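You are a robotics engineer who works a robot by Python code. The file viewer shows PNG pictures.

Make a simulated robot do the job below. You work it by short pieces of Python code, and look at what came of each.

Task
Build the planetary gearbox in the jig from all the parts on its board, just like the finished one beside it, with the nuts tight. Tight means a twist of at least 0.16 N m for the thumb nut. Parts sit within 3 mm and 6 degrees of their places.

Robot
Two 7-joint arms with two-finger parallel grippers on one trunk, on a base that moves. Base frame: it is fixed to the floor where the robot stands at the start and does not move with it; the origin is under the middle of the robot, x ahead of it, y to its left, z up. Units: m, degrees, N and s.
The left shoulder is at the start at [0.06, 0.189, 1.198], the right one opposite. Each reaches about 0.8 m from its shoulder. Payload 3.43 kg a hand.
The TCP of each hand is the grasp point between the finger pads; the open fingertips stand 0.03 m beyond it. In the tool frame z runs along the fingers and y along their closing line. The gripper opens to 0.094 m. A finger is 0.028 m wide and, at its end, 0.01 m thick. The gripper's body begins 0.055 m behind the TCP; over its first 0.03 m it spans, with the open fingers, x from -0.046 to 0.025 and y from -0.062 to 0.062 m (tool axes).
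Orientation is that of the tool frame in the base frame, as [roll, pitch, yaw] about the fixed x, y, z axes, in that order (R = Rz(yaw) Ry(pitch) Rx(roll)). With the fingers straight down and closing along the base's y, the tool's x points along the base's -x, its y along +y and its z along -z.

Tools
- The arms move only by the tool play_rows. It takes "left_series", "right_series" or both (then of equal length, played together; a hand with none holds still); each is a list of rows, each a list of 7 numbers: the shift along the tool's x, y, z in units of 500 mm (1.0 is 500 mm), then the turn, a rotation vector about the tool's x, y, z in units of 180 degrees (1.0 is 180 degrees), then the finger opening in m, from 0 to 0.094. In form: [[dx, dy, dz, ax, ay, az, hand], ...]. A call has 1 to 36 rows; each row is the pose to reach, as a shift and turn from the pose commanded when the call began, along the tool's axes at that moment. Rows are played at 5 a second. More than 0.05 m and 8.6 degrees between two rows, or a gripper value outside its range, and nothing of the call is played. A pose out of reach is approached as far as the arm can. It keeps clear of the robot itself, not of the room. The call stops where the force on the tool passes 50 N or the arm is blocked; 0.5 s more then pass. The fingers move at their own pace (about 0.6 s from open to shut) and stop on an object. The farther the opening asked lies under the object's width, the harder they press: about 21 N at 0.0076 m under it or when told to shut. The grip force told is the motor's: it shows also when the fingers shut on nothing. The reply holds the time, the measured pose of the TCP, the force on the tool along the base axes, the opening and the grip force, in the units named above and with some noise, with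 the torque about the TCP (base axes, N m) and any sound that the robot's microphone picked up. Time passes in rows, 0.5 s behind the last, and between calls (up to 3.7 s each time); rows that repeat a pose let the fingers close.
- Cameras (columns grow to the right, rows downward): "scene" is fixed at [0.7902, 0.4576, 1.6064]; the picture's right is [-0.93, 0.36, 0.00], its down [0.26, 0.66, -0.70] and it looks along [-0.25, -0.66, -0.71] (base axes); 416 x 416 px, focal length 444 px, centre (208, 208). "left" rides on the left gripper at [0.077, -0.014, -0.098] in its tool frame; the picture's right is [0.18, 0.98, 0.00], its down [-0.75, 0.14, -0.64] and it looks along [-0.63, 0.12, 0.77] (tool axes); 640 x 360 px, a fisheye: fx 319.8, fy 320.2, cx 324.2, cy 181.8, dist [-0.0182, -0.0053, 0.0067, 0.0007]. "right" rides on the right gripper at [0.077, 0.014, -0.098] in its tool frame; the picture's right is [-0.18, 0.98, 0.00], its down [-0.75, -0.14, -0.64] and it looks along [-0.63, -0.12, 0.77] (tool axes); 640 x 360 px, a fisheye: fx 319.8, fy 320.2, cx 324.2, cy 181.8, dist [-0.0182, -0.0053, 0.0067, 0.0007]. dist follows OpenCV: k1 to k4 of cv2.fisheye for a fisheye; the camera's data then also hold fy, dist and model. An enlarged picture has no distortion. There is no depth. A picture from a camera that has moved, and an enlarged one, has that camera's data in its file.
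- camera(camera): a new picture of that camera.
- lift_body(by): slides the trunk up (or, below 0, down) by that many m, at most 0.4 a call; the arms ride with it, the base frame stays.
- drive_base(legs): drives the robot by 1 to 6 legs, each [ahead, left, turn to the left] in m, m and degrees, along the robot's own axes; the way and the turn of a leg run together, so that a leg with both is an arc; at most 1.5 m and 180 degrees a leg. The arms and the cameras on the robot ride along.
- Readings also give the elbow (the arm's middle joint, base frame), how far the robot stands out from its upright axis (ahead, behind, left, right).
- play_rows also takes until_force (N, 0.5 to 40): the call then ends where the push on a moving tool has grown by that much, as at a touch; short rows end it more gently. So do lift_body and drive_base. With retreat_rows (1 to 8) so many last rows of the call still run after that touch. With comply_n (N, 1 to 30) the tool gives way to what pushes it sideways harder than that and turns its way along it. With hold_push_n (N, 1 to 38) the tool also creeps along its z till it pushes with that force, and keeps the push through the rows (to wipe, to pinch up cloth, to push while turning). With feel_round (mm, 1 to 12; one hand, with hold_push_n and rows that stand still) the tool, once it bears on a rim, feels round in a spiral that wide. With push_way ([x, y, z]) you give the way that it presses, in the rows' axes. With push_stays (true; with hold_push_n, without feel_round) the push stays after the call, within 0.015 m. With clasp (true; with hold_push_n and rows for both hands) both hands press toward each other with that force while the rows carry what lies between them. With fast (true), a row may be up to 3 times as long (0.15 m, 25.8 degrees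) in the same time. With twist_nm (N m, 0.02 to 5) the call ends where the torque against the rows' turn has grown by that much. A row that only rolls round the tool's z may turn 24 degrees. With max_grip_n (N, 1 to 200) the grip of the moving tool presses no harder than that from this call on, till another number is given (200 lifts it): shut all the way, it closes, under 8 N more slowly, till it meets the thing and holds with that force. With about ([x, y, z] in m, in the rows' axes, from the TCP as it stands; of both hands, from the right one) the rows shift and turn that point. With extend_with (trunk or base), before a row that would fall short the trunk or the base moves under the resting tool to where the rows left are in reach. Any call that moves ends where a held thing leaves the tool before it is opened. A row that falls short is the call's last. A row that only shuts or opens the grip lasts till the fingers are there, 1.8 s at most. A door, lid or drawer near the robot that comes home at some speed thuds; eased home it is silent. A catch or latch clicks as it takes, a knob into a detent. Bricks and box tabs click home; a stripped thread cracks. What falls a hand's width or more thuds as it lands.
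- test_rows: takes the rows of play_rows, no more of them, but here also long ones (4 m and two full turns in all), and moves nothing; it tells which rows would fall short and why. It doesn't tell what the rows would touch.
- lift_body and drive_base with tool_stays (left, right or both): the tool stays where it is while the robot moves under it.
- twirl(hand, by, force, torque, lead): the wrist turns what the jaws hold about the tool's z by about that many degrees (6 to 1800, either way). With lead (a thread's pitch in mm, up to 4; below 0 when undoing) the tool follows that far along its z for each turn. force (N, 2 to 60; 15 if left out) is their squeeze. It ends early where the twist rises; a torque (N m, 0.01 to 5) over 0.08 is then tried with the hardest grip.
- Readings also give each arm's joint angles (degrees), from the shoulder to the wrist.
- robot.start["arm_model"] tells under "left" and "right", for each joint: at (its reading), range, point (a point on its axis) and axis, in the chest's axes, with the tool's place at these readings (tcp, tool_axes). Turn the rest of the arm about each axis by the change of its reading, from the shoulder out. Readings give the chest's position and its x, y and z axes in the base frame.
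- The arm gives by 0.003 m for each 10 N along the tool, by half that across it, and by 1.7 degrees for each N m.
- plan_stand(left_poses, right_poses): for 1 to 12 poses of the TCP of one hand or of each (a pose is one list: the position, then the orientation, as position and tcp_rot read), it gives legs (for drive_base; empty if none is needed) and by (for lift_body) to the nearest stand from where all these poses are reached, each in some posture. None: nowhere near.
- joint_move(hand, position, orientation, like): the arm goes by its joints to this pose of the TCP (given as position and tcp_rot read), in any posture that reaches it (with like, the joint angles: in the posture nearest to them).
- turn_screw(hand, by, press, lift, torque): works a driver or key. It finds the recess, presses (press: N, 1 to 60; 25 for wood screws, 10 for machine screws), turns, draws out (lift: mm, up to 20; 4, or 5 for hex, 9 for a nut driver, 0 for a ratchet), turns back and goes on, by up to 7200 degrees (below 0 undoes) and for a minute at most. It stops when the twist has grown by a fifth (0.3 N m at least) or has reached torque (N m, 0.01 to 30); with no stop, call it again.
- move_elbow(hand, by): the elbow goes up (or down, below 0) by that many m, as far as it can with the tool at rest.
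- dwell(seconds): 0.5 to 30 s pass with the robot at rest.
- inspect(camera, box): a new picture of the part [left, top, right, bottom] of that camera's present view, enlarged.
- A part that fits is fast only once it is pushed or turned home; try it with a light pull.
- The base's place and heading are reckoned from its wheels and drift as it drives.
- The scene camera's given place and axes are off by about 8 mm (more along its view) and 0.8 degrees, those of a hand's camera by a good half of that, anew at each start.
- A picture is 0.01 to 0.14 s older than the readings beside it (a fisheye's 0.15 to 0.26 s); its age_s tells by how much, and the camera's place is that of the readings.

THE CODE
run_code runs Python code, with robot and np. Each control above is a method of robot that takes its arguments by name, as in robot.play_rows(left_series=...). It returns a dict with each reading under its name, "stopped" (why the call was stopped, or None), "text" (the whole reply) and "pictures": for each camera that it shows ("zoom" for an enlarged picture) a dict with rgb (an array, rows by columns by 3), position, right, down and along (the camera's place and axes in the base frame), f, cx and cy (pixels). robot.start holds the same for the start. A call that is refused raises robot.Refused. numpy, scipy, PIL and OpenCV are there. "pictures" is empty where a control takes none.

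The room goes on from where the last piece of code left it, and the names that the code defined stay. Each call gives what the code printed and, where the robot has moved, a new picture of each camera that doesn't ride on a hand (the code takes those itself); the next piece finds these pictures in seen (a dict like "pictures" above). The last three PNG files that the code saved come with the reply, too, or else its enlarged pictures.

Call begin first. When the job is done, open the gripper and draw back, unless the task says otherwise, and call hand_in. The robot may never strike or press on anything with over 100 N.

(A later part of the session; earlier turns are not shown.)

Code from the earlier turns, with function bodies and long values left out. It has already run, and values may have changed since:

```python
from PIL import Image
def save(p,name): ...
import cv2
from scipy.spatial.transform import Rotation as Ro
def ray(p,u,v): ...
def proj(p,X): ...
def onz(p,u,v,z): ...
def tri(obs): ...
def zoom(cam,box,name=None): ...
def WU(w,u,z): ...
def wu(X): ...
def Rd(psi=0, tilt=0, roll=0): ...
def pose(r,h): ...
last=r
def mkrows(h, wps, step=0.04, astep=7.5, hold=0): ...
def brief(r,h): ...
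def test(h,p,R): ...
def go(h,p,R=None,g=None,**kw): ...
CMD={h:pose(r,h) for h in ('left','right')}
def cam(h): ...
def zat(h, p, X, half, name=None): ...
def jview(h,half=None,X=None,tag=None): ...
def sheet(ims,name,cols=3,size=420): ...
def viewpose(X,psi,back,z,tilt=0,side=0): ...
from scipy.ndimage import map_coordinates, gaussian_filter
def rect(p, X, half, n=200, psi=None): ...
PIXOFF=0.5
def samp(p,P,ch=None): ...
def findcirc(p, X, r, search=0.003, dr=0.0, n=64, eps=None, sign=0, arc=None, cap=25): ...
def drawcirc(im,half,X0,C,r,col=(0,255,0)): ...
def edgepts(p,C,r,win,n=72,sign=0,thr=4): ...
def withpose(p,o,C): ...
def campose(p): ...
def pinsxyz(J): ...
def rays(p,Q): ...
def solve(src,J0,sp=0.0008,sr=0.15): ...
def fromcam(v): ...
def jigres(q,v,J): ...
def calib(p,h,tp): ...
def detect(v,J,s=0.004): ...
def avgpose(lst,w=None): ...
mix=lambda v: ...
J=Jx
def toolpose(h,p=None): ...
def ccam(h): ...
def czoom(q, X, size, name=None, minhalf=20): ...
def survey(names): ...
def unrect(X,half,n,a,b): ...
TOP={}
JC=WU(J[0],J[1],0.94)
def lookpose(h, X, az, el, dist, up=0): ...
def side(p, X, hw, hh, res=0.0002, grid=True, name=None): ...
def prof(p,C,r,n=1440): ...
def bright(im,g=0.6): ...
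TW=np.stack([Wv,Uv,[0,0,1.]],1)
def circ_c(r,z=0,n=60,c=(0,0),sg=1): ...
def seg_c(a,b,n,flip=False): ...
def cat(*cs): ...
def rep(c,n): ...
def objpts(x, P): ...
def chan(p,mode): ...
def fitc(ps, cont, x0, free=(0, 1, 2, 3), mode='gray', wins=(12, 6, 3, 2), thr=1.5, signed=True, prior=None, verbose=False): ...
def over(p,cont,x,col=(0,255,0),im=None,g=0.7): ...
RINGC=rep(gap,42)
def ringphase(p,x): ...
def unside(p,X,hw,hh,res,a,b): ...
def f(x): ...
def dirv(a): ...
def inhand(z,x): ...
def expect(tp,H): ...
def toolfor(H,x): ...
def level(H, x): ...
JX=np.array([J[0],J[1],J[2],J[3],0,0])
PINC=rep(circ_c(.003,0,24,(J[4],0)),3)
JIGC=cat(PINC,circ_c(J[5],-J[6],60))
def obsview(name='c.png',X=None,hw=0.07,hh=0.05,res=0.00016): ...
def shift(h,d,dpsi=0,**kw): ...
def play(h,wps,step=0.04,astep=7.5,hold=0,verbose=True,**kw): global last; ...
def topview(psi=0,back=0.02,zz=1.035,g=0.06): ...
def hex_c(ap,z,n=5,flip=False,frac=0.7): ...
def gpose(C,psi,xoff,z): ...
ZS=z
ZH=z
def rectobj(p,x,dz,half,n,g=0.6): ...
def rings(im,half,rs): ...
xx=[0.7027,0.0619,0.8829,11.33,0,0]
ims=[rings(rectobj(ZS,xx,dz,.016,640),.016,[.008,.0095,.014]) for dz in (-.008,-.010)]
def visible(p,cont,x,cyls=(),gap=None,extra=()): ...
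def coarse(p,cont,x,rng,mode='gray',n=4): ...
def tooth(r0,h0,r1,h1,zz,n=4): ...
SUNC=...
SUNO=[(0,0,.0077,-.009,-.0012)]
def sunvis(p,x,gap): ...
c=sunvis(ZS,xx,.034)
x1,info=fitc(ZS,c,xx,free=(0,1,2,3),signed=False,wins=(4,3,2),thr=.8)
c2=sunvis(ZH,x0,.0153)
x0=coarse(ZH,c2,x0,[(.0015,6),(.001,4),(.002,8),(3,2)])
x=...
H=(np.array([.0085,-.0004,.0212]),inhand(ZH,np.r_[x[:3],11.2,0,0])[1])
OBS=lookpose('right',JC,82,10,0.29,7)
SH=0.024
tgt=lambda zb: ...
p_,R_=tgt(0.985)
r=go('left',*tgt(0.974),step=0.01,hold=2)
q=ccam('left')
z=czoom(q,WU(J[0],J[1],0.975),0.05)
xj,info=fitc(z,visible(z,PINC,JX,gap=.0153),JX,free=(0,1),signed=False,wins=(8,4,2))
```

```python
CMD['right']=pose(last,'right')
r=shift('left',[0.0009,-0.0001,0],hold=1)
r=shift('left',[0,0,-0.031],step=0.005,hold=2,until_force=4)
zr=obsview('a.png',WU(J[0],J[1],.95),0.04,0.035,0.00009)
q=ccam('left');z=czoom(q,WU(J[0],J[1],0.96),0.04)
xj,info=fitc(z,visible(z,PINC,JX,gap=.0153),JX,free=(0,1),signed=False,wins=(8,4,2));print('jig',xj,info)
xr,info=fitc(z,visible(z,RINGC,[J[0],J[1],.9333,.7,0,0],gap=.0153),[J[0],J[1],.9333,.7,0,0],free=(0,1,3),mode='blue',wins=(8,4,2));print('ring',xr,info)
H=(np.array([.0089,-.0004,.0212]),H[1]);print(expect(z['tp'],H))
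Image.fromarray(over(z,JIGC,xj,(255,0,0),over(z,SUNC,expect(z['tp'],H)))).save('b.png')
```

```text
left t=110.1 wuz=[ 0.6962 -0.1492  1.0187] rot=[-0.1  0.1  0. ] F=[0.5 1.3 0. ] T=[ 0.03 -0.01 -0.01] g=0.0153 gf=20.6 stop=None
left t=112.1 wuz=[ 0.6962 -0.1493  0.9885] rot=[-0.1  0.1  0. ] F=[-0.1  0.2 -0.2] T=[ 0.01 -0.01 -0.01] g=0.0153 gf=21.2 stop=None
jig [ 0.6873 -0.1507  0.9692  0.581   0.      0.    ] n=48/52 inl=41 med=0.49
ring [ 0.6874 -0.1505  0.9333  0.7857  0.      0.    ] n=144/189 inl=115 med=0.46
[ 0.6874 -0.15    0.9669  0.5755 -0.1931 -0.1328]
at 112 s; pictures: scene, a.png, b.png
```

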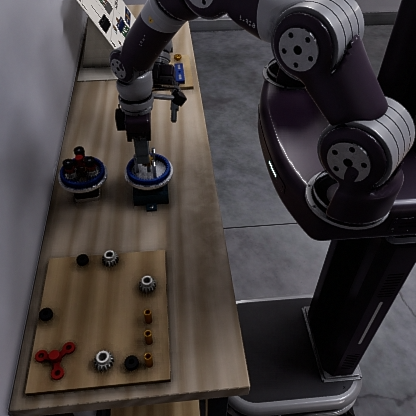

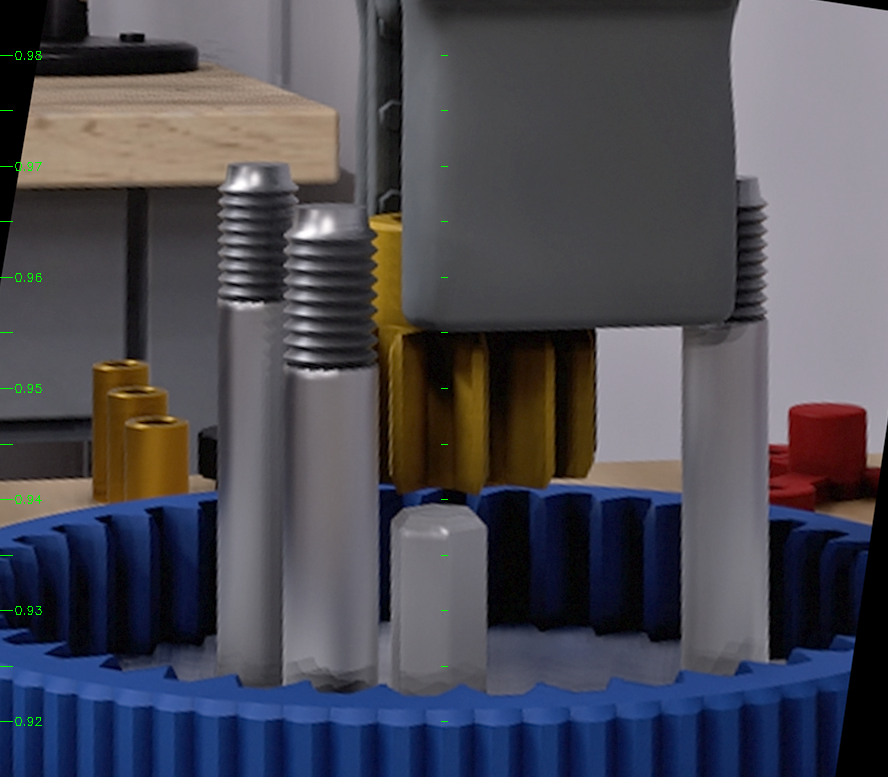

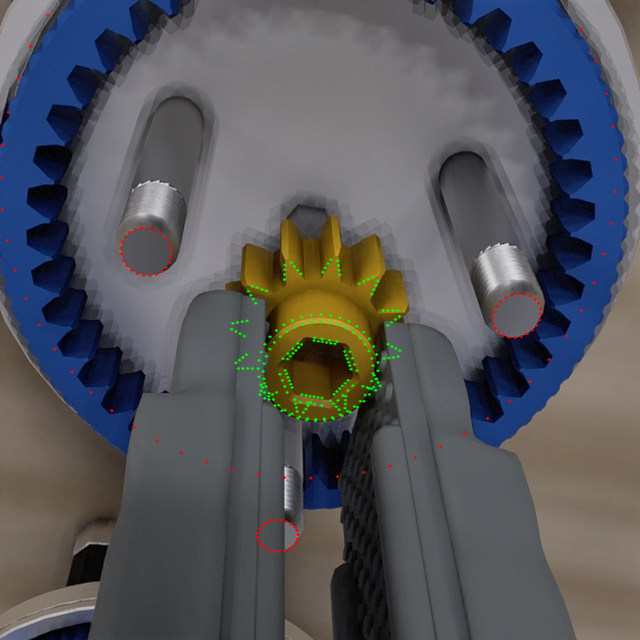

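```python
r=shift('left',[-0.0005,-0.0005,0],hold=1)
r=shift('left',[0,0,-0.027],step=0.001,until_force=5)
zr=obsview('a.png',WU(J[0],J[1],.945),0.04,0.035,0.00009)
print(wu(CMD['left'][0]))
```

```text
left t=112.8 wuz=[ 0.6953 -0.1495  0.9886] rot=[-0.1  0.1  0. ] F=[-0.8 -0.6 -0.2] T=[ 0.02 -0.01  0.  ] g=0.0153 gf=20.7 stop=None
left t=118.8 wuz=[ 0.6962 -0.1492  0.9636] rot=[-0.1  0.1  0. ] F=[-0.1  0.3 -0.1] T=[-0.01  0.05  0.04] g=0.0153 gf=21.3 stop=stopped in row 27 (left hand): the force on the tool changed by as much as was asked; the commanded pos
[ 0.6963 -0.1505  0.9636]
at 119 s; pictures: scene, a.png
```

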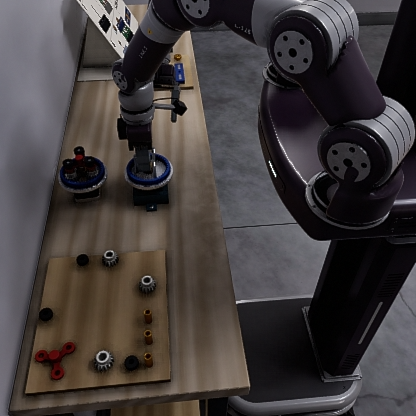

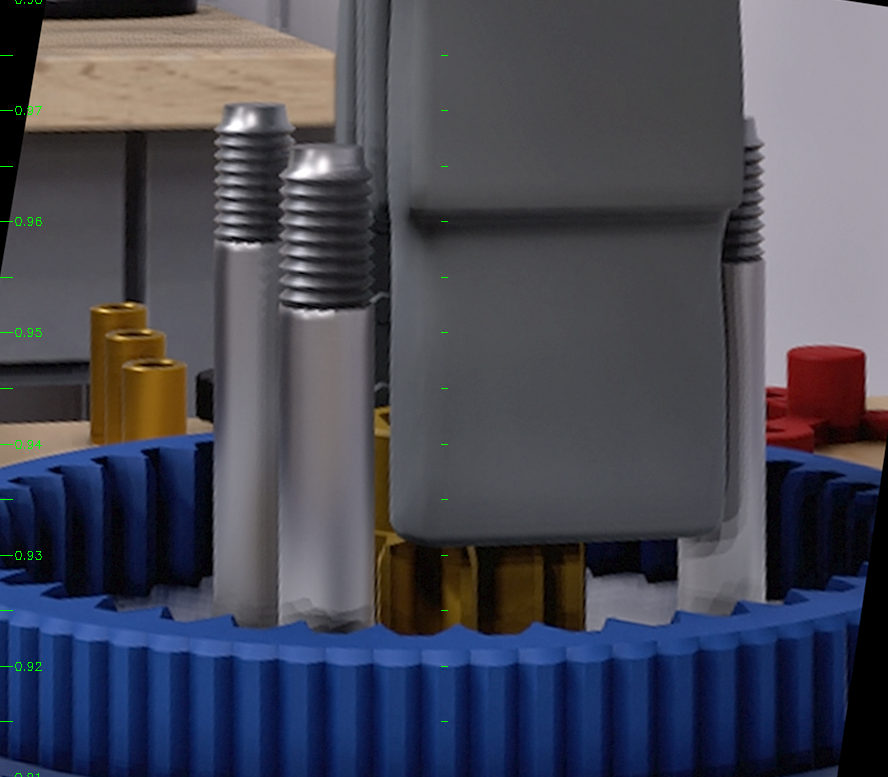

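```python
r=go('left',CMD['left'][0],g=0.022,hold=3)
r=shift('left',[0,0,0.055],step=0.012)
z=topview();ZT=z
def jigstate(z,gap=.06):
    xj,info=fitc(z,visible(z,PINC,JX,gap=gap),JX,free=(0,1,3),signed=False,wins=(8,4,2));print('jig',xj,info)
    x0=[xj[0],xj[1],.9333,ringphase(z,[xj[0],xj[1],.9333,0,0,0]),0,0]
    xr,info=fitc(z,visible(z,RINGC,x0,gap=gap),x0,free=range(6),mode='blue',wins=(6,4,2));print('ring',xr,info)
    return xj,xr
xj,xr=jigstate(z)
x0=np.r_[xj[:2],.9424,.5,0,0];c=sunvis(z,x0,.06);x0=coarse(z,c,x0,[(.0005,2),(.0005,2),(.001,2),(6,6)])
xsun,info=fitc(z,c,x0,free=(0,1,3),signed=False,wins=(3,2),thr=.8);print('sun',xsun,info)
Image.fromarray(over(z,c,xsun)).save('a.png')
go('left',WU(0.70,0.05,1.03),Rd(0),g=0.028)
r=go('left',*gpose(TOP['sl1'],0,0.0,0.935),g=0.028,hold=3)
q=ccam('left');z=czoom(q,TOP['sl1']-[0,0,.012],0.022,'b.png');ZS=z
Image.fromarray(bright(rect(z,TOP['sl1'],0.012,600))).save('c.png')
```

```text
left t=120.0 wuz=[ 0.6964 -0.1491  0.9637] rot=[-0.1  0.1  0. ] F=[ 0.2 -0.2  0.1] T=[-0.03 -0.01  0.06] g=0.022 gf=0.0 stop=None
left t=121.4 wuz=[ 0.6958 -0.1492  1.0197] rot=[-0.1  0.1  0. ] F=[ 0.1  0.9 -0.4] T=[-0.01  0.02  0.06] g=0.022 gf=0.1 stop=None
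left t=122.5 wuz=[ 0.6682 -0.1496  1.0366] rot=[ 0.   0.2 -0. ] F=[-0.3  0.2  0. ] T=[-0.02  0.01  0.02] g=0.0599 gf=0.1 stop=None
jig [ 0.6868 -0.1503  0.9692  0.5321  0.      0.    ] n=72/72 inl=70 med=0.27
ring [ 0.687  -0.1501  0.9331  0.7775  0.0765  0.0903] n=219/226 inl=217 med=0.36
sun [ 0.6865 -0.1502  0.9434  0.2741  0.      0.    ] n=209/221 inl=188 med=0.46
left t=124.2 wuz=[0.6992 0.051  1.0307] rot=[ 0.   0.2 -0. ] F=[ 0.3 -0.2 -0.2] T=[ 0.05 -0.01 -0.01] g=0.028 gf=0.0 stop=None
left t=126.1 wuz=[0.6947 0.2059 0.9366] rot=[ 0.   0.2 -0. ] F=[-0.1  0.7 -0.2] T=[-0.02  0.    0.04] g=0.028 gf=0.1 stop=None
at 126 s; pictures: scene, a.png, b.png, c.png
```

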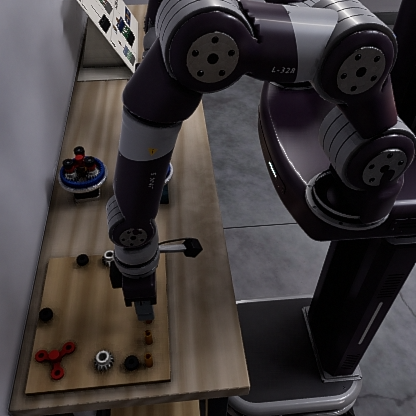

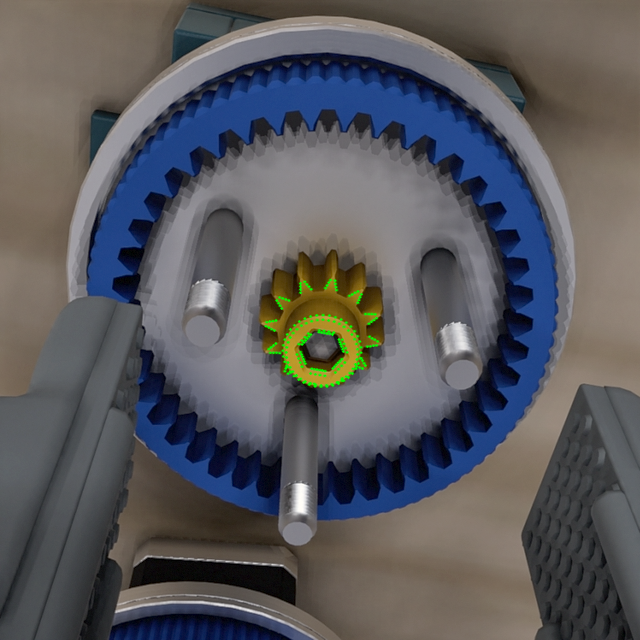

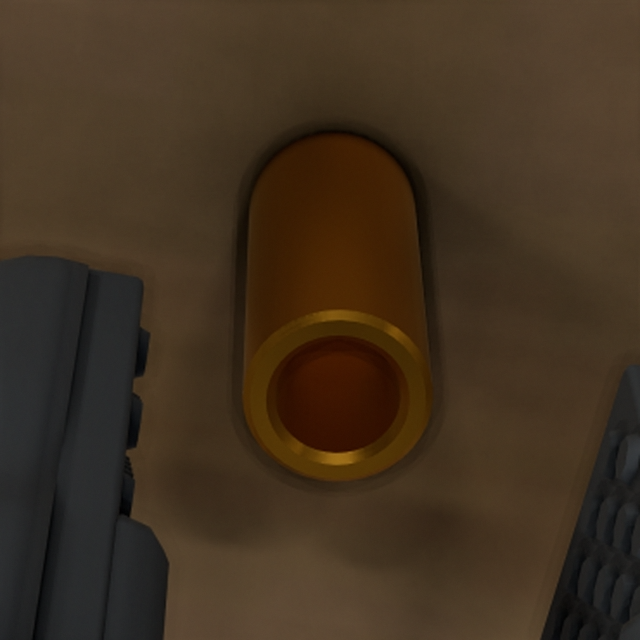

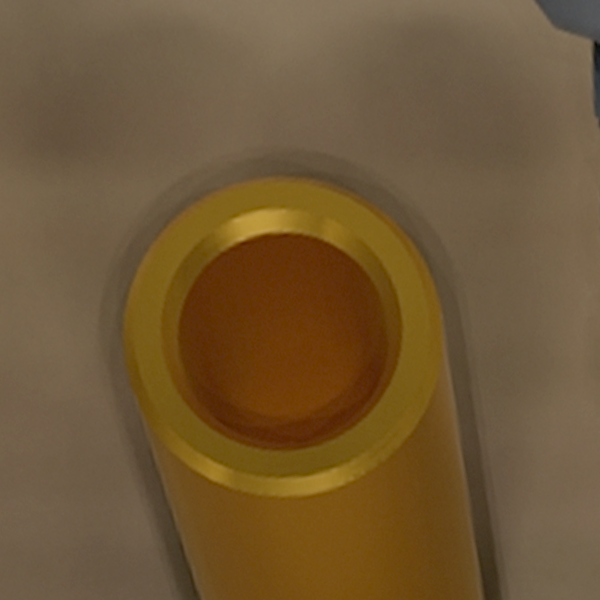

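```python
SLC=cat(circ_c(.00635,-.00055,32),circ_c(.00585,0,32),circ_c(.0048,0,32),circ_c(.00428,-.00055,32))
def fitround(z,cont,x0,gap,rng=.002,free=(0,1),occ=None,mode='gray',thr=.8,yaw=(0,0)):
    vis=(lambda x:occ(z,x,gap)) if occ else (lambda x:visible(z,cont,x,(),gap))
    x=coarse(z,vis(x0),x0,[(rng,int(rng/.0002)),(rng,int(rng/.0002)),(0,0),yaw],mode)
    c=vis(x);x,info=fitc(z,c,x,free=free,signed=False,wins=(3,2),thr=thr,mode=mode)
    return x,info,c
SLZ=0.8905
def pick(name,cont,ztop,psi,depth,gopen,xoff=0,occ=None,yaw0=0,yaw=(0,0),free=(0,1),half=.022,hover=0.016):
    X=TOP[name].copy();X[2]=ztop;x=np.r_[wu(X),yaw0,0,0]
    go('left',*gpose(X,psi,xoff,ztop+.03+hover),g=gopen,hold=3,verbose=False)
    q=ccam('left');z=czoom(q,X-[0,0,.008],half)
    x,info,c=fitround(z,cont,x,gopen,.003,free,occ,yaw=yaw);print('hover',x,info)
    im0=over(z,c,x)
    off=CMD['left'][0]-z['tp'][0]
    pp,R=gpose(WU(*x[:3]),psi,xoff,ztop+.03+hover)
    go('left',pp,R,verbose=False)
    go('left',np.r_[pp[:2],ztop+.03-depth],step=0.008,hold=1,until_force=5)
    q=ccam('left');z=czoom(q,WU(*x[:3])-[0,0,.008],half)
    x,info,c=fitround(z,cont,x,gopen,.0016,free,occ);Hh=inhand(z,x);print('down',x,info,Hh[0])
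    return x,Hh,[im0,over(z,c,x)]
def grip(Hh,cont,lift=0.045,occ=None,free=(0,1),half=.022,yaw=(0,0)):
    r=go('left',CMD['left'][0],g=0.0,hold=4)
    r=shift('left',[0,0,lift],step=0.012,hold=2)
    return remeasure(Hh,cont,occ,free,half,yaw)
def remeasure(Hh,cont,occ=None,free=(0,1),half=.022,yaw=(0,0)):
    q=ccam('left');x0=expect(q['tp'],Hh);z=czoom(q,WU(*x0[:3])-[0,0,.008],half)
    x,info,c=fitround(z,cont,x0,last['left_gripper_width'],.0016,free,occ,yaw=yaw);H2=inhand(z,x);print('held',x,info,H2[0])
    return H2,over(z,c,x),z
x,Hh,ims=pick('sl1',SLC,SLZ,0,.012,.028)
H,im,ZH=grip(Hh,SLC)
sheet(ims+[im],'a.png',cols=3,size=500)
```

```text
hover [0.6937 0.2037 0.8905 0.     0.     0.    ] n=117/128 inl=58 med=1.03
left t=129.1 wuz=[0.6929 0.2062 0.9093] rot=[ 0.   0.2 -0. ] F=[-0.1  0.5 -0.8] T=[ 0.   -0.01 -0.01] g=0.028 gf=0.1 stop=None
down [0.6949 0.2035 0.8905 0.     0.     0.    ] n=100/128 inl=47 med=1.13 [-0.0018 -0.0013  0.0183]
left t=131.0 wuz=[0.693  0.2058 0.9097] rot=[ 0.1  0.2 -0. ] F=[0.  0.3 1.4] T=[ 0.1  -0.01  0.02] g=0.012 gf=21.6 stop=None
left t=132.3 wuz=[0.6927 0.2056 0.9543] rot=[ 0.1  0.3 -0. ] F=[-0.2  0.2  0.4] T=[ 0.02  0.03 -0.01] g=0.012 gf=20.7 stop=None
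held [ 0.6939  0.2045  0.9357 -0.0056  0.038   0.1339] n=47/52 inl=33 med=0.62 [-0.0008  0.0001  0.0183]
at 132 s; pictures: scene, a.png
```

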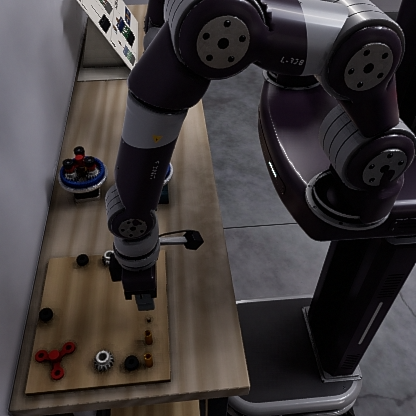

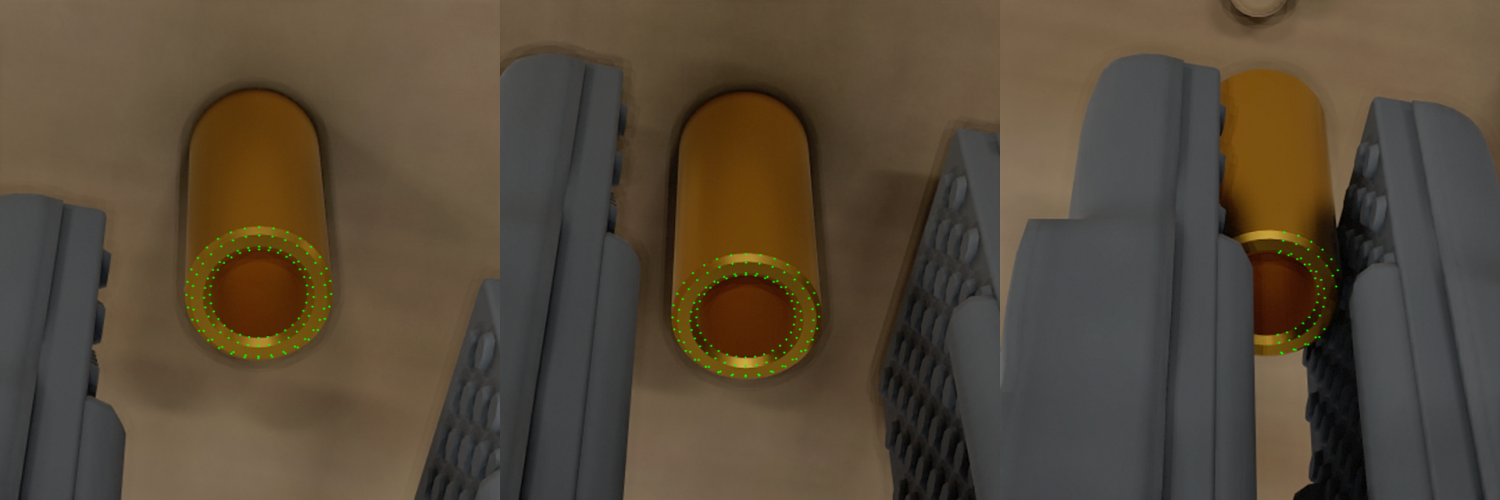

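```python
PINS=pinsxyz(J);SLH=0.032
RINGX=np.array([J[0]+.0001,J[1]+.0001,.9333,.77,0,0])
def jigoff(gap,show=None):
    # offset of the jig, as seen now, from its stored place; from ring teeth and pin tops in one picture
    q=ccam('left');z=czoom(q,WU(J[0],J[1],0.945),0.05)
    c=visible(z,RINGC,RINGX,gap=gap)
    x0=coarse(z,c,RINGX,[(.0016,8),(.0016,8),(0,0),(0,0)],'blue')
    xr,info=fitc(z,c,x0,free=(0,1,2,3),mode='blue',wins=(4,3,2));print('ring',xr,info)
    cp=visible(z,PINC,JX,gap=gap);xj=None
    if len(cp[0])>20:
        x0=JX.copy();x0[:3]+=(xr-RINGX)[:3]
        xj,info=fitc(z,cp,x0,free=(0,1),signed=False,wins=(5,3,2));print('pins',xj,info)
    im=over(z,c,xr)
    if xj is not None: over(z,cp,xj,(255,0,0),im)
    return z,(xr-RINGX)[:3],xr,xj,im
def above(H,k,psi,zb,hgt):
    R=Rd(psi);X=PINS[k].copy();X[2]=zb+hgt;return X-R.apply(H[0]),R
def carry(p_,R_,zc=None):
    zc=max(p_[2],zc or 0)
    go('left',np.r_[CMD['left'][0][:2],zc],verbose=False)
    go('left',np.r_[p_[:2],zc],R_,step=0.03,verbose=False)
    return go('left',p_,R_,step=0.008,hold=2,until_force=4)
r=carry(*above(H,0,0,J[2]+.004,SLH),1.035)
z,d,xr,xj,im=jigoff(.012);print('sleeve',expect(z['tp'],H),'pin',wu(PINS[0])+d)
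Image.fromarray(im).save('b.png')
zr=obsview('a.png',PINS[0]+[0,0,.005],0.025,0.035,0.00008)
```

```text
left t=138.1 wuz=[ 0.7119 -0.1495  1.023 ] rot=[ 0.1  0.3 -0. ] F=[-0.2  0.2 -0.3] T=[-0.02 -0.01 -0.04] g=0.012 gf=20.8 stop=None
ring [ 0.6876 -0.1501  0.933   0.7689  0.      0.    ] n=160/227 inl=148 med=0.44
pins [ 0.6876 -0.1502  0.9689  0.581   0.      0.    ] n=40/66 inl=28 med=0.50
sleeve [ 0.7133 -0.1501  1.0052 -0.0108  0.071   0.1343] pin [ 0.7144 -0.1499  0.9689]
at 138 s; pictures: scene, b.png, a.png
```

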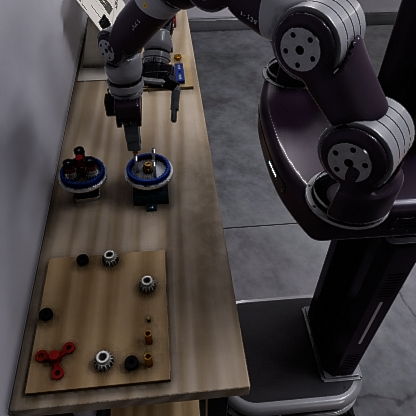

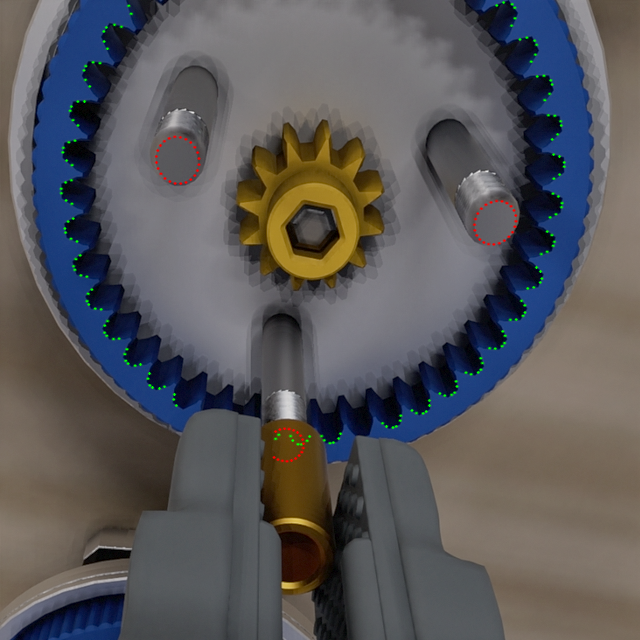

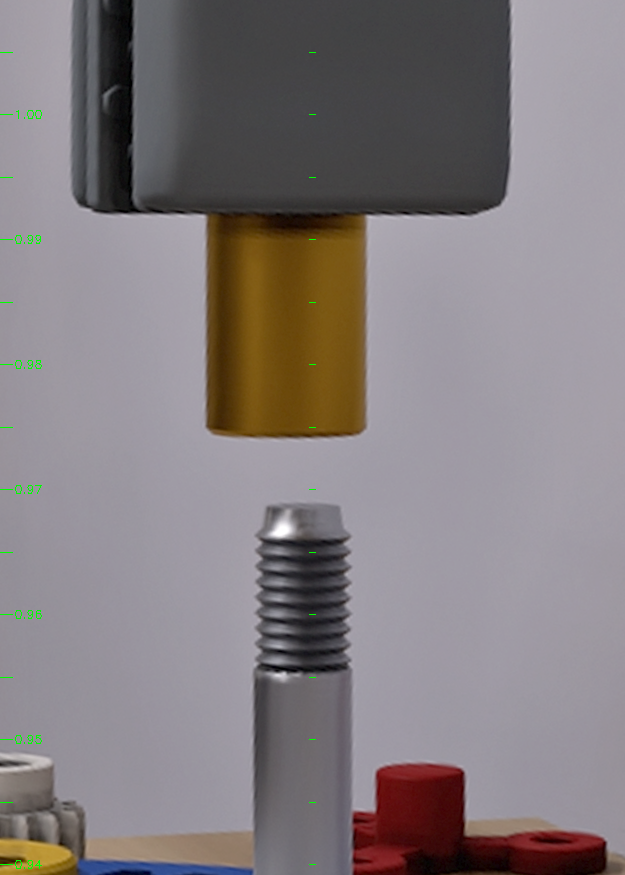

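```python
shift('left',[0.00115,0.0002,0],hold=1)
r=shift('left',[0,0,-0.016],step=0.001,until_force=4)
if r['stopped'] is None:
    r=shift('left',[0,0,-0.046],step=0.0015,until_force=4)
zr=obsview('a.png',WU(J[0],J[1],.95),0.05,0.035,0.00011)
print(wu(CMD['left'][0]))
```

```text
left t=138.6 wuz=[ 0.7133 -0.1492  1.0235] rot=[ 0.1  0.3 -0. ] F=[ 0.4 -0.1 -0.6] T=[-0.03  0.03  0.03] g=0.012 gf=21.3 stop=None
left t=142.1 wuz=[ 0.7142 -0.1491  1.0089] rot=[ 0.1  0.3 -0. ] F=[ 0.8  0.2 -0.7] T=[-0.04  0.02 -0.03] g=0.012 gf=21.3 stop=None
left t=148.7 wuz=[ 0.7134 -0.1502  0.9678] rot=[ 0.1  0.3 -0. ] F=[ 0.1 -0.1 -0.8] T=[0.   0.03 0.03] g=0.012 gf=21.4 stop=stopped in row 30 (left hand): the force on the tool changed by as much as was asked; the commanded pose no
[ 0.7145 -0.1499  0.9678]
at 149 s; pictures: scene, a.png
```

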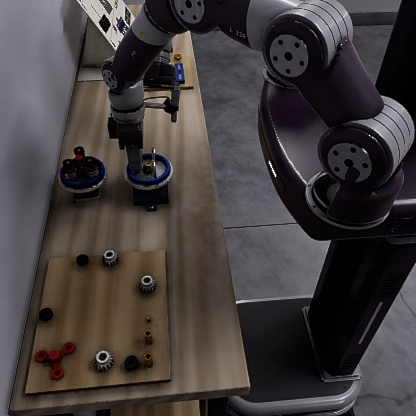

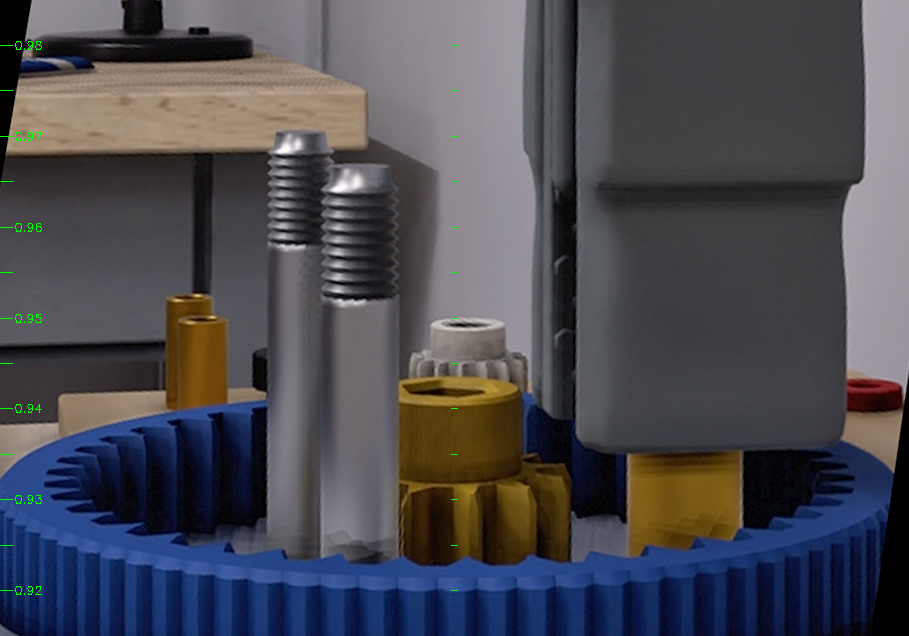

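```python
def release(g,up=0.06):
    go('left',CMD['left'][0],g=g,hold=3)
    return shift('left',[0,0,up],step=0.012)
release(.021,.065)
def pick(name,cont,ztop,psi,depth,gopen,xoff=0,occ=None,yaw0=0,yaw=(0,0),free=(0,1),half=.022,hover=0.014,psi_of=None):
    X=TOP[name].copy();X[2]=ztop;x=np.r_[wu(X),yaw0,0,0]
    pp,R=gpose(X,psi,xoff,ztop+.03+hover)
    go('left',np.r_[(CMD['left'][0][:2]*.6+pp[:2]*.4),max(1.02,CMD['left'][0][2])],R,g=gopen,verbose=False)
    go('left',np.r_[pp[:2],0.98],R,verbose=False)
    go('left',pp,R,step=.02,hold=3,verbose=False)
    q=ccam('left');z=czoom(q,X-[0,0,.008],half)
    x,info,c=fitround(z,cont,x,gopen,.003,free,occ,yaw=yaw);print('hover',x,info)
    im0=over(z,c,x)
    off=CMD['left'][0]-z['tp'][0]
    if psi_of: psi=psi_of(x[3])
    pp,R=gpose(WU(*x[:3]),psi,xoff,ztop+.03+hover);pp=pp+off
    go('left',pp,R,verbose=False)
    go('left',pp-[0,0,hover+depth],step=0.008,hold=1,until_force=5)
    q=ccam('left');z=czoom(q,WU(*x[:3])-[0,0,.008],half)
    x,info,c=fitround(z,cont,x,gopen,.0016,free,occ);Hh=inhand(z,x);print('down',x,info,Hh[0])
    if abs(Hh[0][1])>0.0005:
        go('left',CMD['left'][0]+CMD['left'][1].apply([0,Hh[0][1],0]),hold=1,verbose=False);Hh[0][1]=0
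    return x,Hh,[im0,over(z,c,x)]
SLZ=0.891
x,Hh,ims=pick('sl2',SLC,SLZ,0,.012,.028)
H,im,ZH=grip(Hh,SLC)
r=carry(*above(H,2,-55,J[2]+.003,SLH),1.035)
z,d,xr,xj,im2=jigoff(.012);e=wu(PINS[2])+d-expect(z['tp'],H)[:3];print('needed',e)
sheet(ims+[im,im2],'b.png',cols=2,size=500)
zr=obsview('a.png',PINS[2]+[0,0,.005],0.025,0.035,0.00008)
```

```text
left t=149.8 wuz=[ 0.7136 -0.1502  0.9678] rot=[ 0.1  0.3 -0. ] F=[-0.2 -0.1  0.2] T=[0. 0. 0.] g=0.0208 gf=0.1 stop=None
left t=151.4 wuz=[ 0.7144 -0.149   1.032 ] rot=[ 0.1  0.3 -0. ] F=[-0.2  0.8 -0.4] T=[ 0.01 -0.01 -0.02] g=0.0208 gf=0.2 stop=None
hover [0.6939 0.2456 0.891  0.     0.     0.    ] n=88/128 inl=47 med=0.88
left t=157.8 wuz=[0.6936 0.2468 0.9092] rot=[-0.   0.  -0.1] F=[-0.8 -0.2  1.1] T=[ 0.    0.03 -0.03] g=0.0277 gf=0.2 stop=None
down [0.6921 0.2456 0.891  0.     0.     0.    ] n=116/128 inl=87 med=0.35 [ 0.002  -0.0004  0.0178]
left t=159.2 wuz=[0.6933 0.2469 0.9092] rot=[ 0.1 -0.  -0.1] F=[ 0.3 -0.1 -0. ] T=[ 0.   -0.01 -0.01] g=0.0119 gf=21.1 stop=None
left t=160.5 wuz=[0.6935 0.2461 0.9539] rot=[ 0.1 -0.  -0.1] F=[-0.4 -0.2  0. ] T=[-0.03 -0.02  0.01] g=0.0119 gf=21.0 stop=None
held [ 0.6923  0.2471  0.9361 -0.0178  0.1117  0.0362] n=21/50 inl=11 med=0.85 [0.0016 0.0014 0.0178]
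left t=166.9 wuz=[ 0.6742 -0.1275  1.0212] rot=[  0.19   0.14 -54.9 ] F=[ 0.  -0.2 -0.3] T=[-0.01 -0.01 -0.01] g=0.0119 gf=21.0 stop=None
ring [ 0.687  -0.1503  0.9326  0.8853  0.      0.    ] n=163/185 inl=141 med=0.37
pins [ 0.6869 -0.1503  0.9684  0.581   0.      0.    ] n=22/35 inl=11 med=1.03
needed [-0.0006 -0.0009 -0.0353]
at 167 s; pictures: scene, b.png, a.png
```

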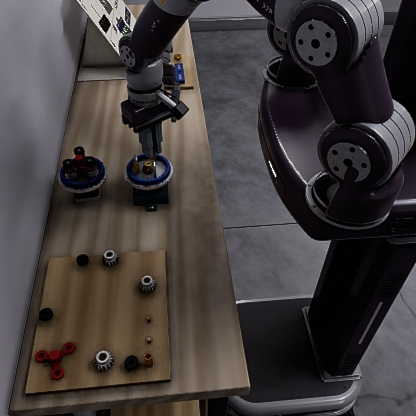

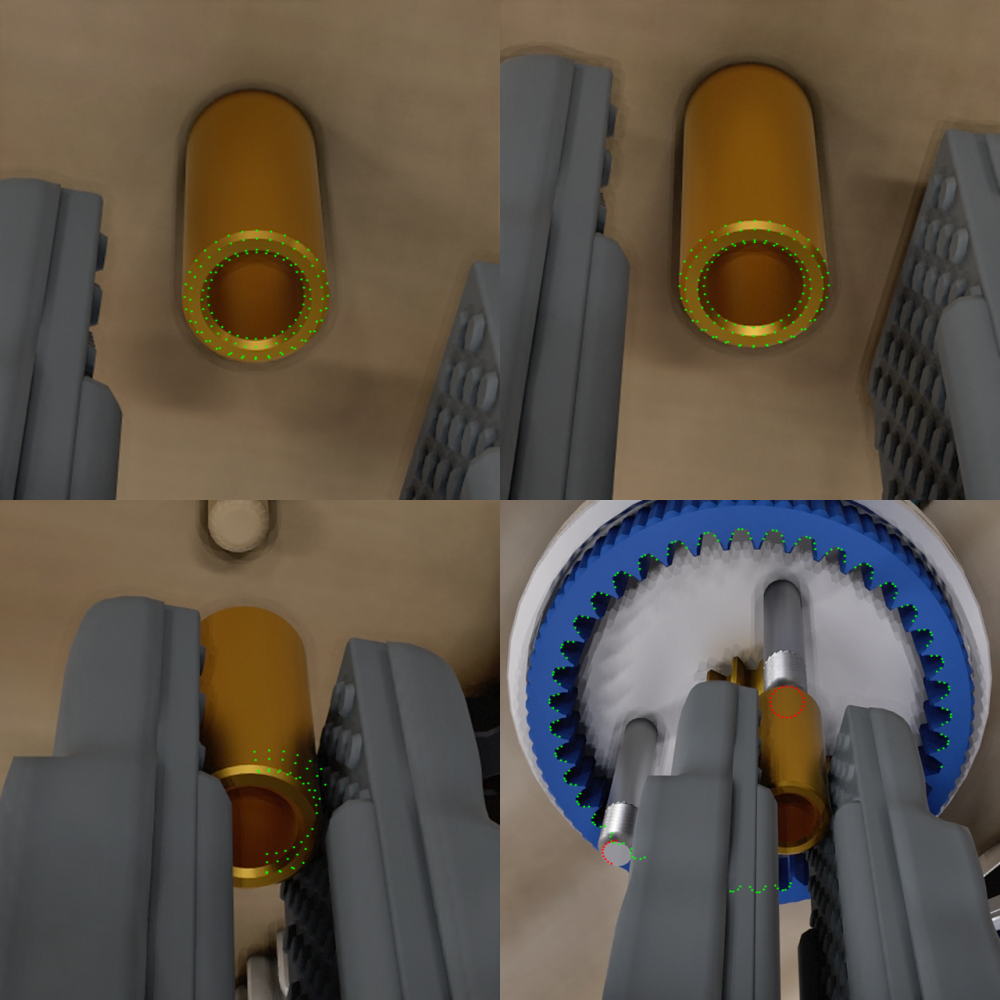

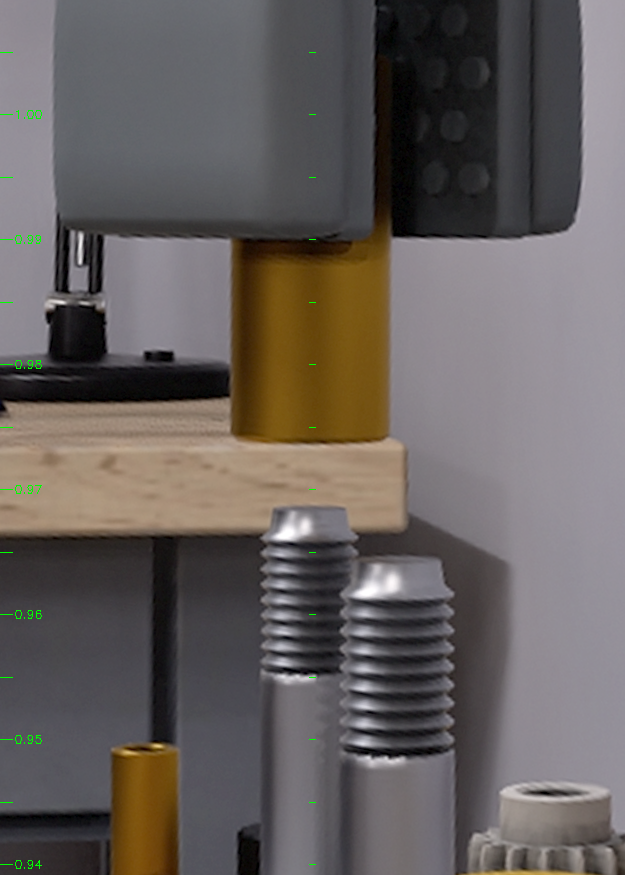

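```python
def lowrim(z,X0,r_,gap,mode='gray',span=85,sil=0.0):
    # near half of a lower rim (and the side silhouettes above it), height fixed
    d=wu(z['position']-X0);a0=np.arctan2(d[1],d[0]);a=a0+np.radians(np.linspace(-span,span,41))
    D=np.stack([np.cos(a),np.sin(a),0*a],1);x0=np.r_[wu(X0),0,0,0]
    c=visible(z,(D*r_,D),x0,(),gap)
    x=coarse(z,c,x0,[(.0024,12),(.0024,12),(0,0),(0,0)],mode);c=visible(z,(D*r_,D),x,(),gap)
    x,info=fitc(z,c,x,free=(0,1),signed=False,wins=(3,2),thr=.8,mode=mode)
    return x,info,c
q=ccam('left');zz=czoom(q,PINS[2]+[0,0,.008],0.02)
X0=PINS[2]+WU(*d)+[0,0,.0058+.0005]
x,info,c=lowrim(zz,X0,.00635,.012,'gold');print(x,info,'needed',wu(X0)-x[:3])
im=over(zz,c,x);over(zz,circ_c(.004,-.012,40),np.r_[wu(PINS[2])+d,0,0,0],(255,0,0),im)
Image.fromarray(im).save('a.png')
```

```text
[ 0.6731 -0.1279  0.9747  0.      0.      0.    ] n=25/25 inl=25 med=0.11 needed [0.0002 0.0006 0.    ]
at 167 s; pictures: a.png
```

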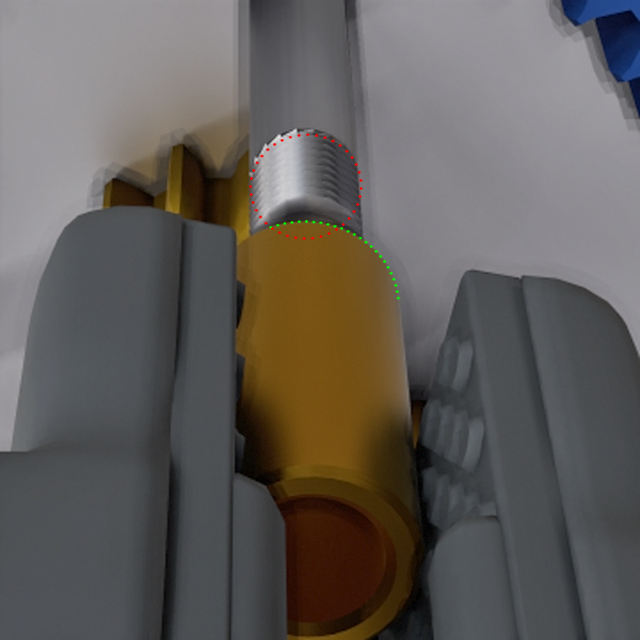

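```python
def slide(d1=0.016,d2=0.046,f=4):
    r=shift('left',[0,0,-d1],step=0.001,until_force=f)
    if r['stopped'] is None:
        r=shift('left',[0,0,-d2],step=0.0015,until_force=f)
    return r
shift('left',[0.0001,0.0007,0],hold=1)
r=slide()
zr=obsview('a.png',WU(J[0],J[1],.95),0.05,0.035,0.00011)
print(wu(CMD['left'][0]))
```

```text
left t=167.4 wuz=[ 0.6742 -0.1275  1.0212] rot=[  0.19   0.14 -54.9 ] F=[-0.3  0.4 -0.1] T=[ 0.02 -0.01  0.02] g=0.0119 gf=21.8 stop=None
left t=171.3 wuz=[ 0.6738 -0.1284  1.0068] rot=[  0.33   0.18 -54.8 ] F=[1.8 0.5 0.4] T=[ 0.01 -0.06 -0.03] g=0.0119 gf=20.3 stop=None
left t=172.8 wuz=[ 0.6728 -0.1274  1.0022] rot=[  0.24   0.23 -54.8 ] F=[-0.   0.5 -0.2] T=[-0.   -0.02  0.03] g=0.0119 gf=21.3 stop=stopped in row 5 (left hand): the force on the tool changed by as much as was asked; the commande
[ 0.6735 -0.1286  1.0022]
at 173 s; pictures: scene, a.png
```

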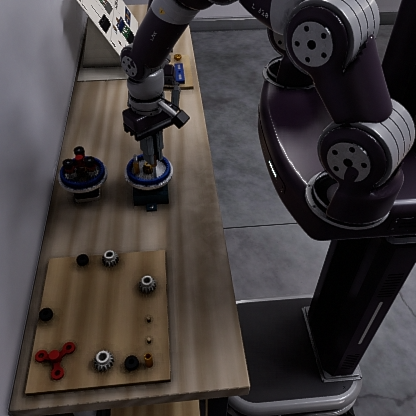

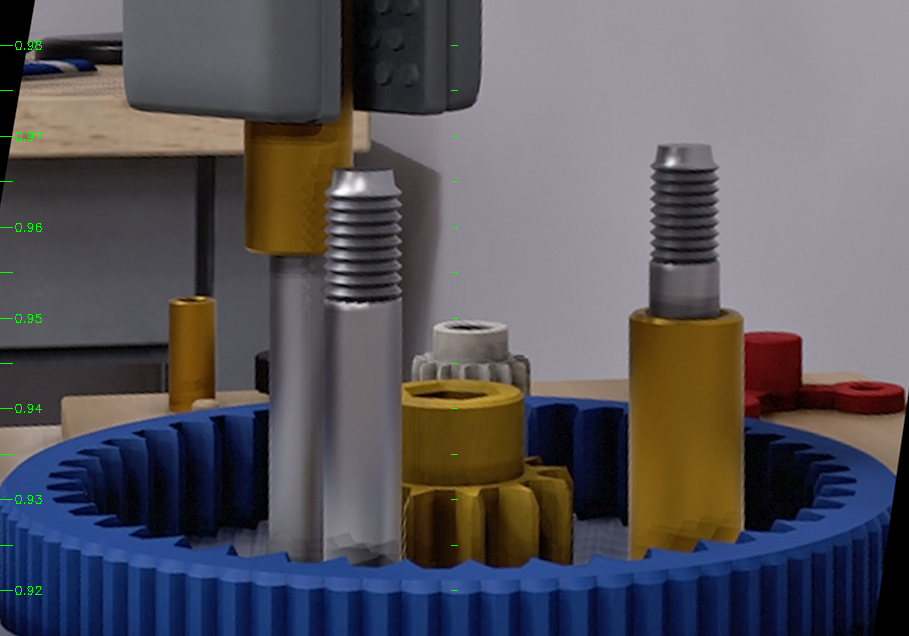

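```python
r=shift('left',[0.0005,0.0002,0.0],hold=3)
r=shift('left',[0,0,-0.006],step=0.001,until_force=6,hold=2)
print(r['text'][:420])
```

```text
left t=173.6 wuz=[ 0.6728 -0.1274  1.0022] rot=[  0.24   0.23 -54.8 ] F=[ 0.2 -0.5 -0. ] T=[-0.05 -0.01 -0.02] g=0.0119 gf=21.0 stop=None
left t=175.4 wuz=[ 0.6732 -0.1273  0.9966] rot=[  0.28   0.09 -54.8 ] F=[ 2.6 -0.2  0.6] T=[ 0.   -0.09  0.  ] g=0.0119 gf=21.5 stop=None
time: 175.4
left_position: [0.6147, -0.3026, 0.9966]
left_tcp_rot: [179.8, -0.2, 109.7]
left_force: [2.5, -1.0, 0.0]
left_mean force: [2.43, -0.92, 0.56]
left_wrist_torque: [-0.02, -0.09, 0.0]
left_gripper_width: 0.0119
left_finger_force: 21.5
left_joint angles: [-43.3, 32.2, 28.9, 83.5, -0.4, 35.3, -11.1]
left_elbow: [0.5186, -0.1412, 1.4062]
right_position: [0.5641, -0.4808, 0.9807]
right_tcp_rot: [179.5, 46.1, -11
at 175 s; pictures: scene
```

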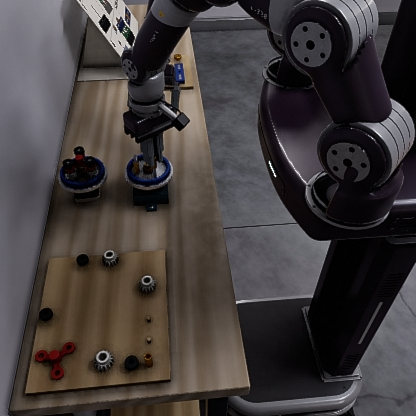

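```python
r=shift('left',[0.0006,0,-0.003],step=0.001,until_force=6,hold=2)
r=shift('left',[0,0,-0.033],step=0.001,until_force=6)
print(wu(CMD['left'][0]))
```

```text
left t=176.8 wuz=[ 0.6743 -0.1276  0.9944] rot=[  0.24   0.23 -54.8 ] F=[ 0.1  0.3 -0. ] T=[ 0.01 -0.02  0.02] g=0.0119 gf=21.1 stop=None
left t=183.7 wuz=[ 0.6736 -0.1267  0.9662] rot=[  0.24   0.23 -54.8 ] F=[ 0.7 -0.5 -0.6] T=[-0.   -0.02  0.01] g=0.0119 gf=21.0 stop=stopped in row 32 (left hand): the force on the tool changed by as much as was asked; the command
[ 0.6746 -0.1284  0.9662]
at 184 s; pictures: scene
```

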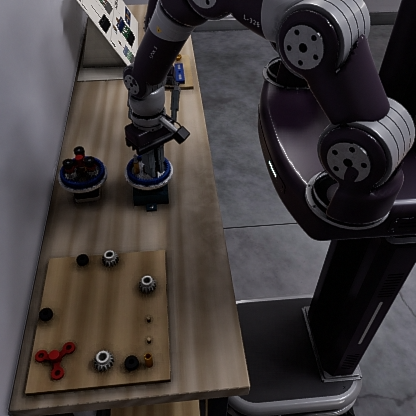

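```python
release(.021,.065)
SLZ=0.8905
x,Hh,ims=pick('sl3',SLC,SLZ,0,.011,.028,xoff=-0.002)
Hh[0][1]=0
r=go('left',CMD['left'][0],g=0.0,hold=4)
r=shift('left',[0,0,0.045],step=0.012,hold=2)
H=Hh
r=carry(*above(H,1,55,J[2]+.003,SLH),1.035)
z,d,xr,xj,im2=jigoff(.012);e=wu(PINS[1])+d-expect(z['tp'],H)[:3];print('needed',e)
q=ccam('left');zz=czoom(q,PINS[1]+[0,0,.008],0.02)
sheet(ims+[im2,zz['rgb']],'b.png',cols=2,size=500)
zr=obsview('a.png',PINS[1]+[0,0,.005],0.025,0.035,0.00008)
```

```text
left t=184.8 wuz=[ 0.6736 -0.1266  0.9663] rot=[  0.28   0.32 -54.8 ] F=[ 0.2  0.1 -0.1] T=[ 0.   -0.01  0.01] g=0.0209 gf=0.1 stop=None
left t=186.4 wuz=[ 0.6733 -0.1275  1.0315] rot=[  0.24   0.23 -54.8 ] F=[0.4 0.8 0.1] T=[ 0.03 -0.04 -0.01] g=0.0209 gf=0.0 stop=None
hover [0.6937 0.2874 0.8905 0.     0.     0.    ] n=92/128 inl=37 med=1.25
left t=194.1 wuz=[0.6917 0.2874 0.9106] rot=[-0.1  0.2  0.2] F=[-0.1 -0.4 -0.4] T=[0.   0.03 0.  ] g=0.0284 gf=0.0 stop=None
down [0.6925 0.2875 0.8905 0.     0.     0.    ] n=121/128 inl=99 med=0.55 [-0.0006  0.0007  0.0197]
left t=196.0 wuz=[0.6908 0.2885 0.9094] rot=[-0.1  0.2  0.2] F=[ 0.1  0.  -0. ] T=[-0.01  0.01  0.02] g=0.0121 gf=21.1 stop=None
left t=197.6 wuz=[0.6922 0.2883 0.9555] rot=[-0.  -0.   0.2] F=[ 0.4 -0.1  0.1] T=[0.02 0.01 0.02] g=0.0121 gf=21.6 stop=None
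left t=203.6 wuz=[ 0.6735 -0.173   1.023 ] rot=[-0.28  0.09 55.  ] F=[ 0.3 -0.4 -0.7] T=[-0.01 -0.03 -0.04] g=0.0121 gf=21.1 stop=None
ring [ 0.6869 -0.1493  0.9335  1.31    0.      0.    ] n=178/212 inl=154 med=0.41
needed [-0.0003  0.0005 -0.0345]
at 204 s; pictures: scene, b.png, a.png
```

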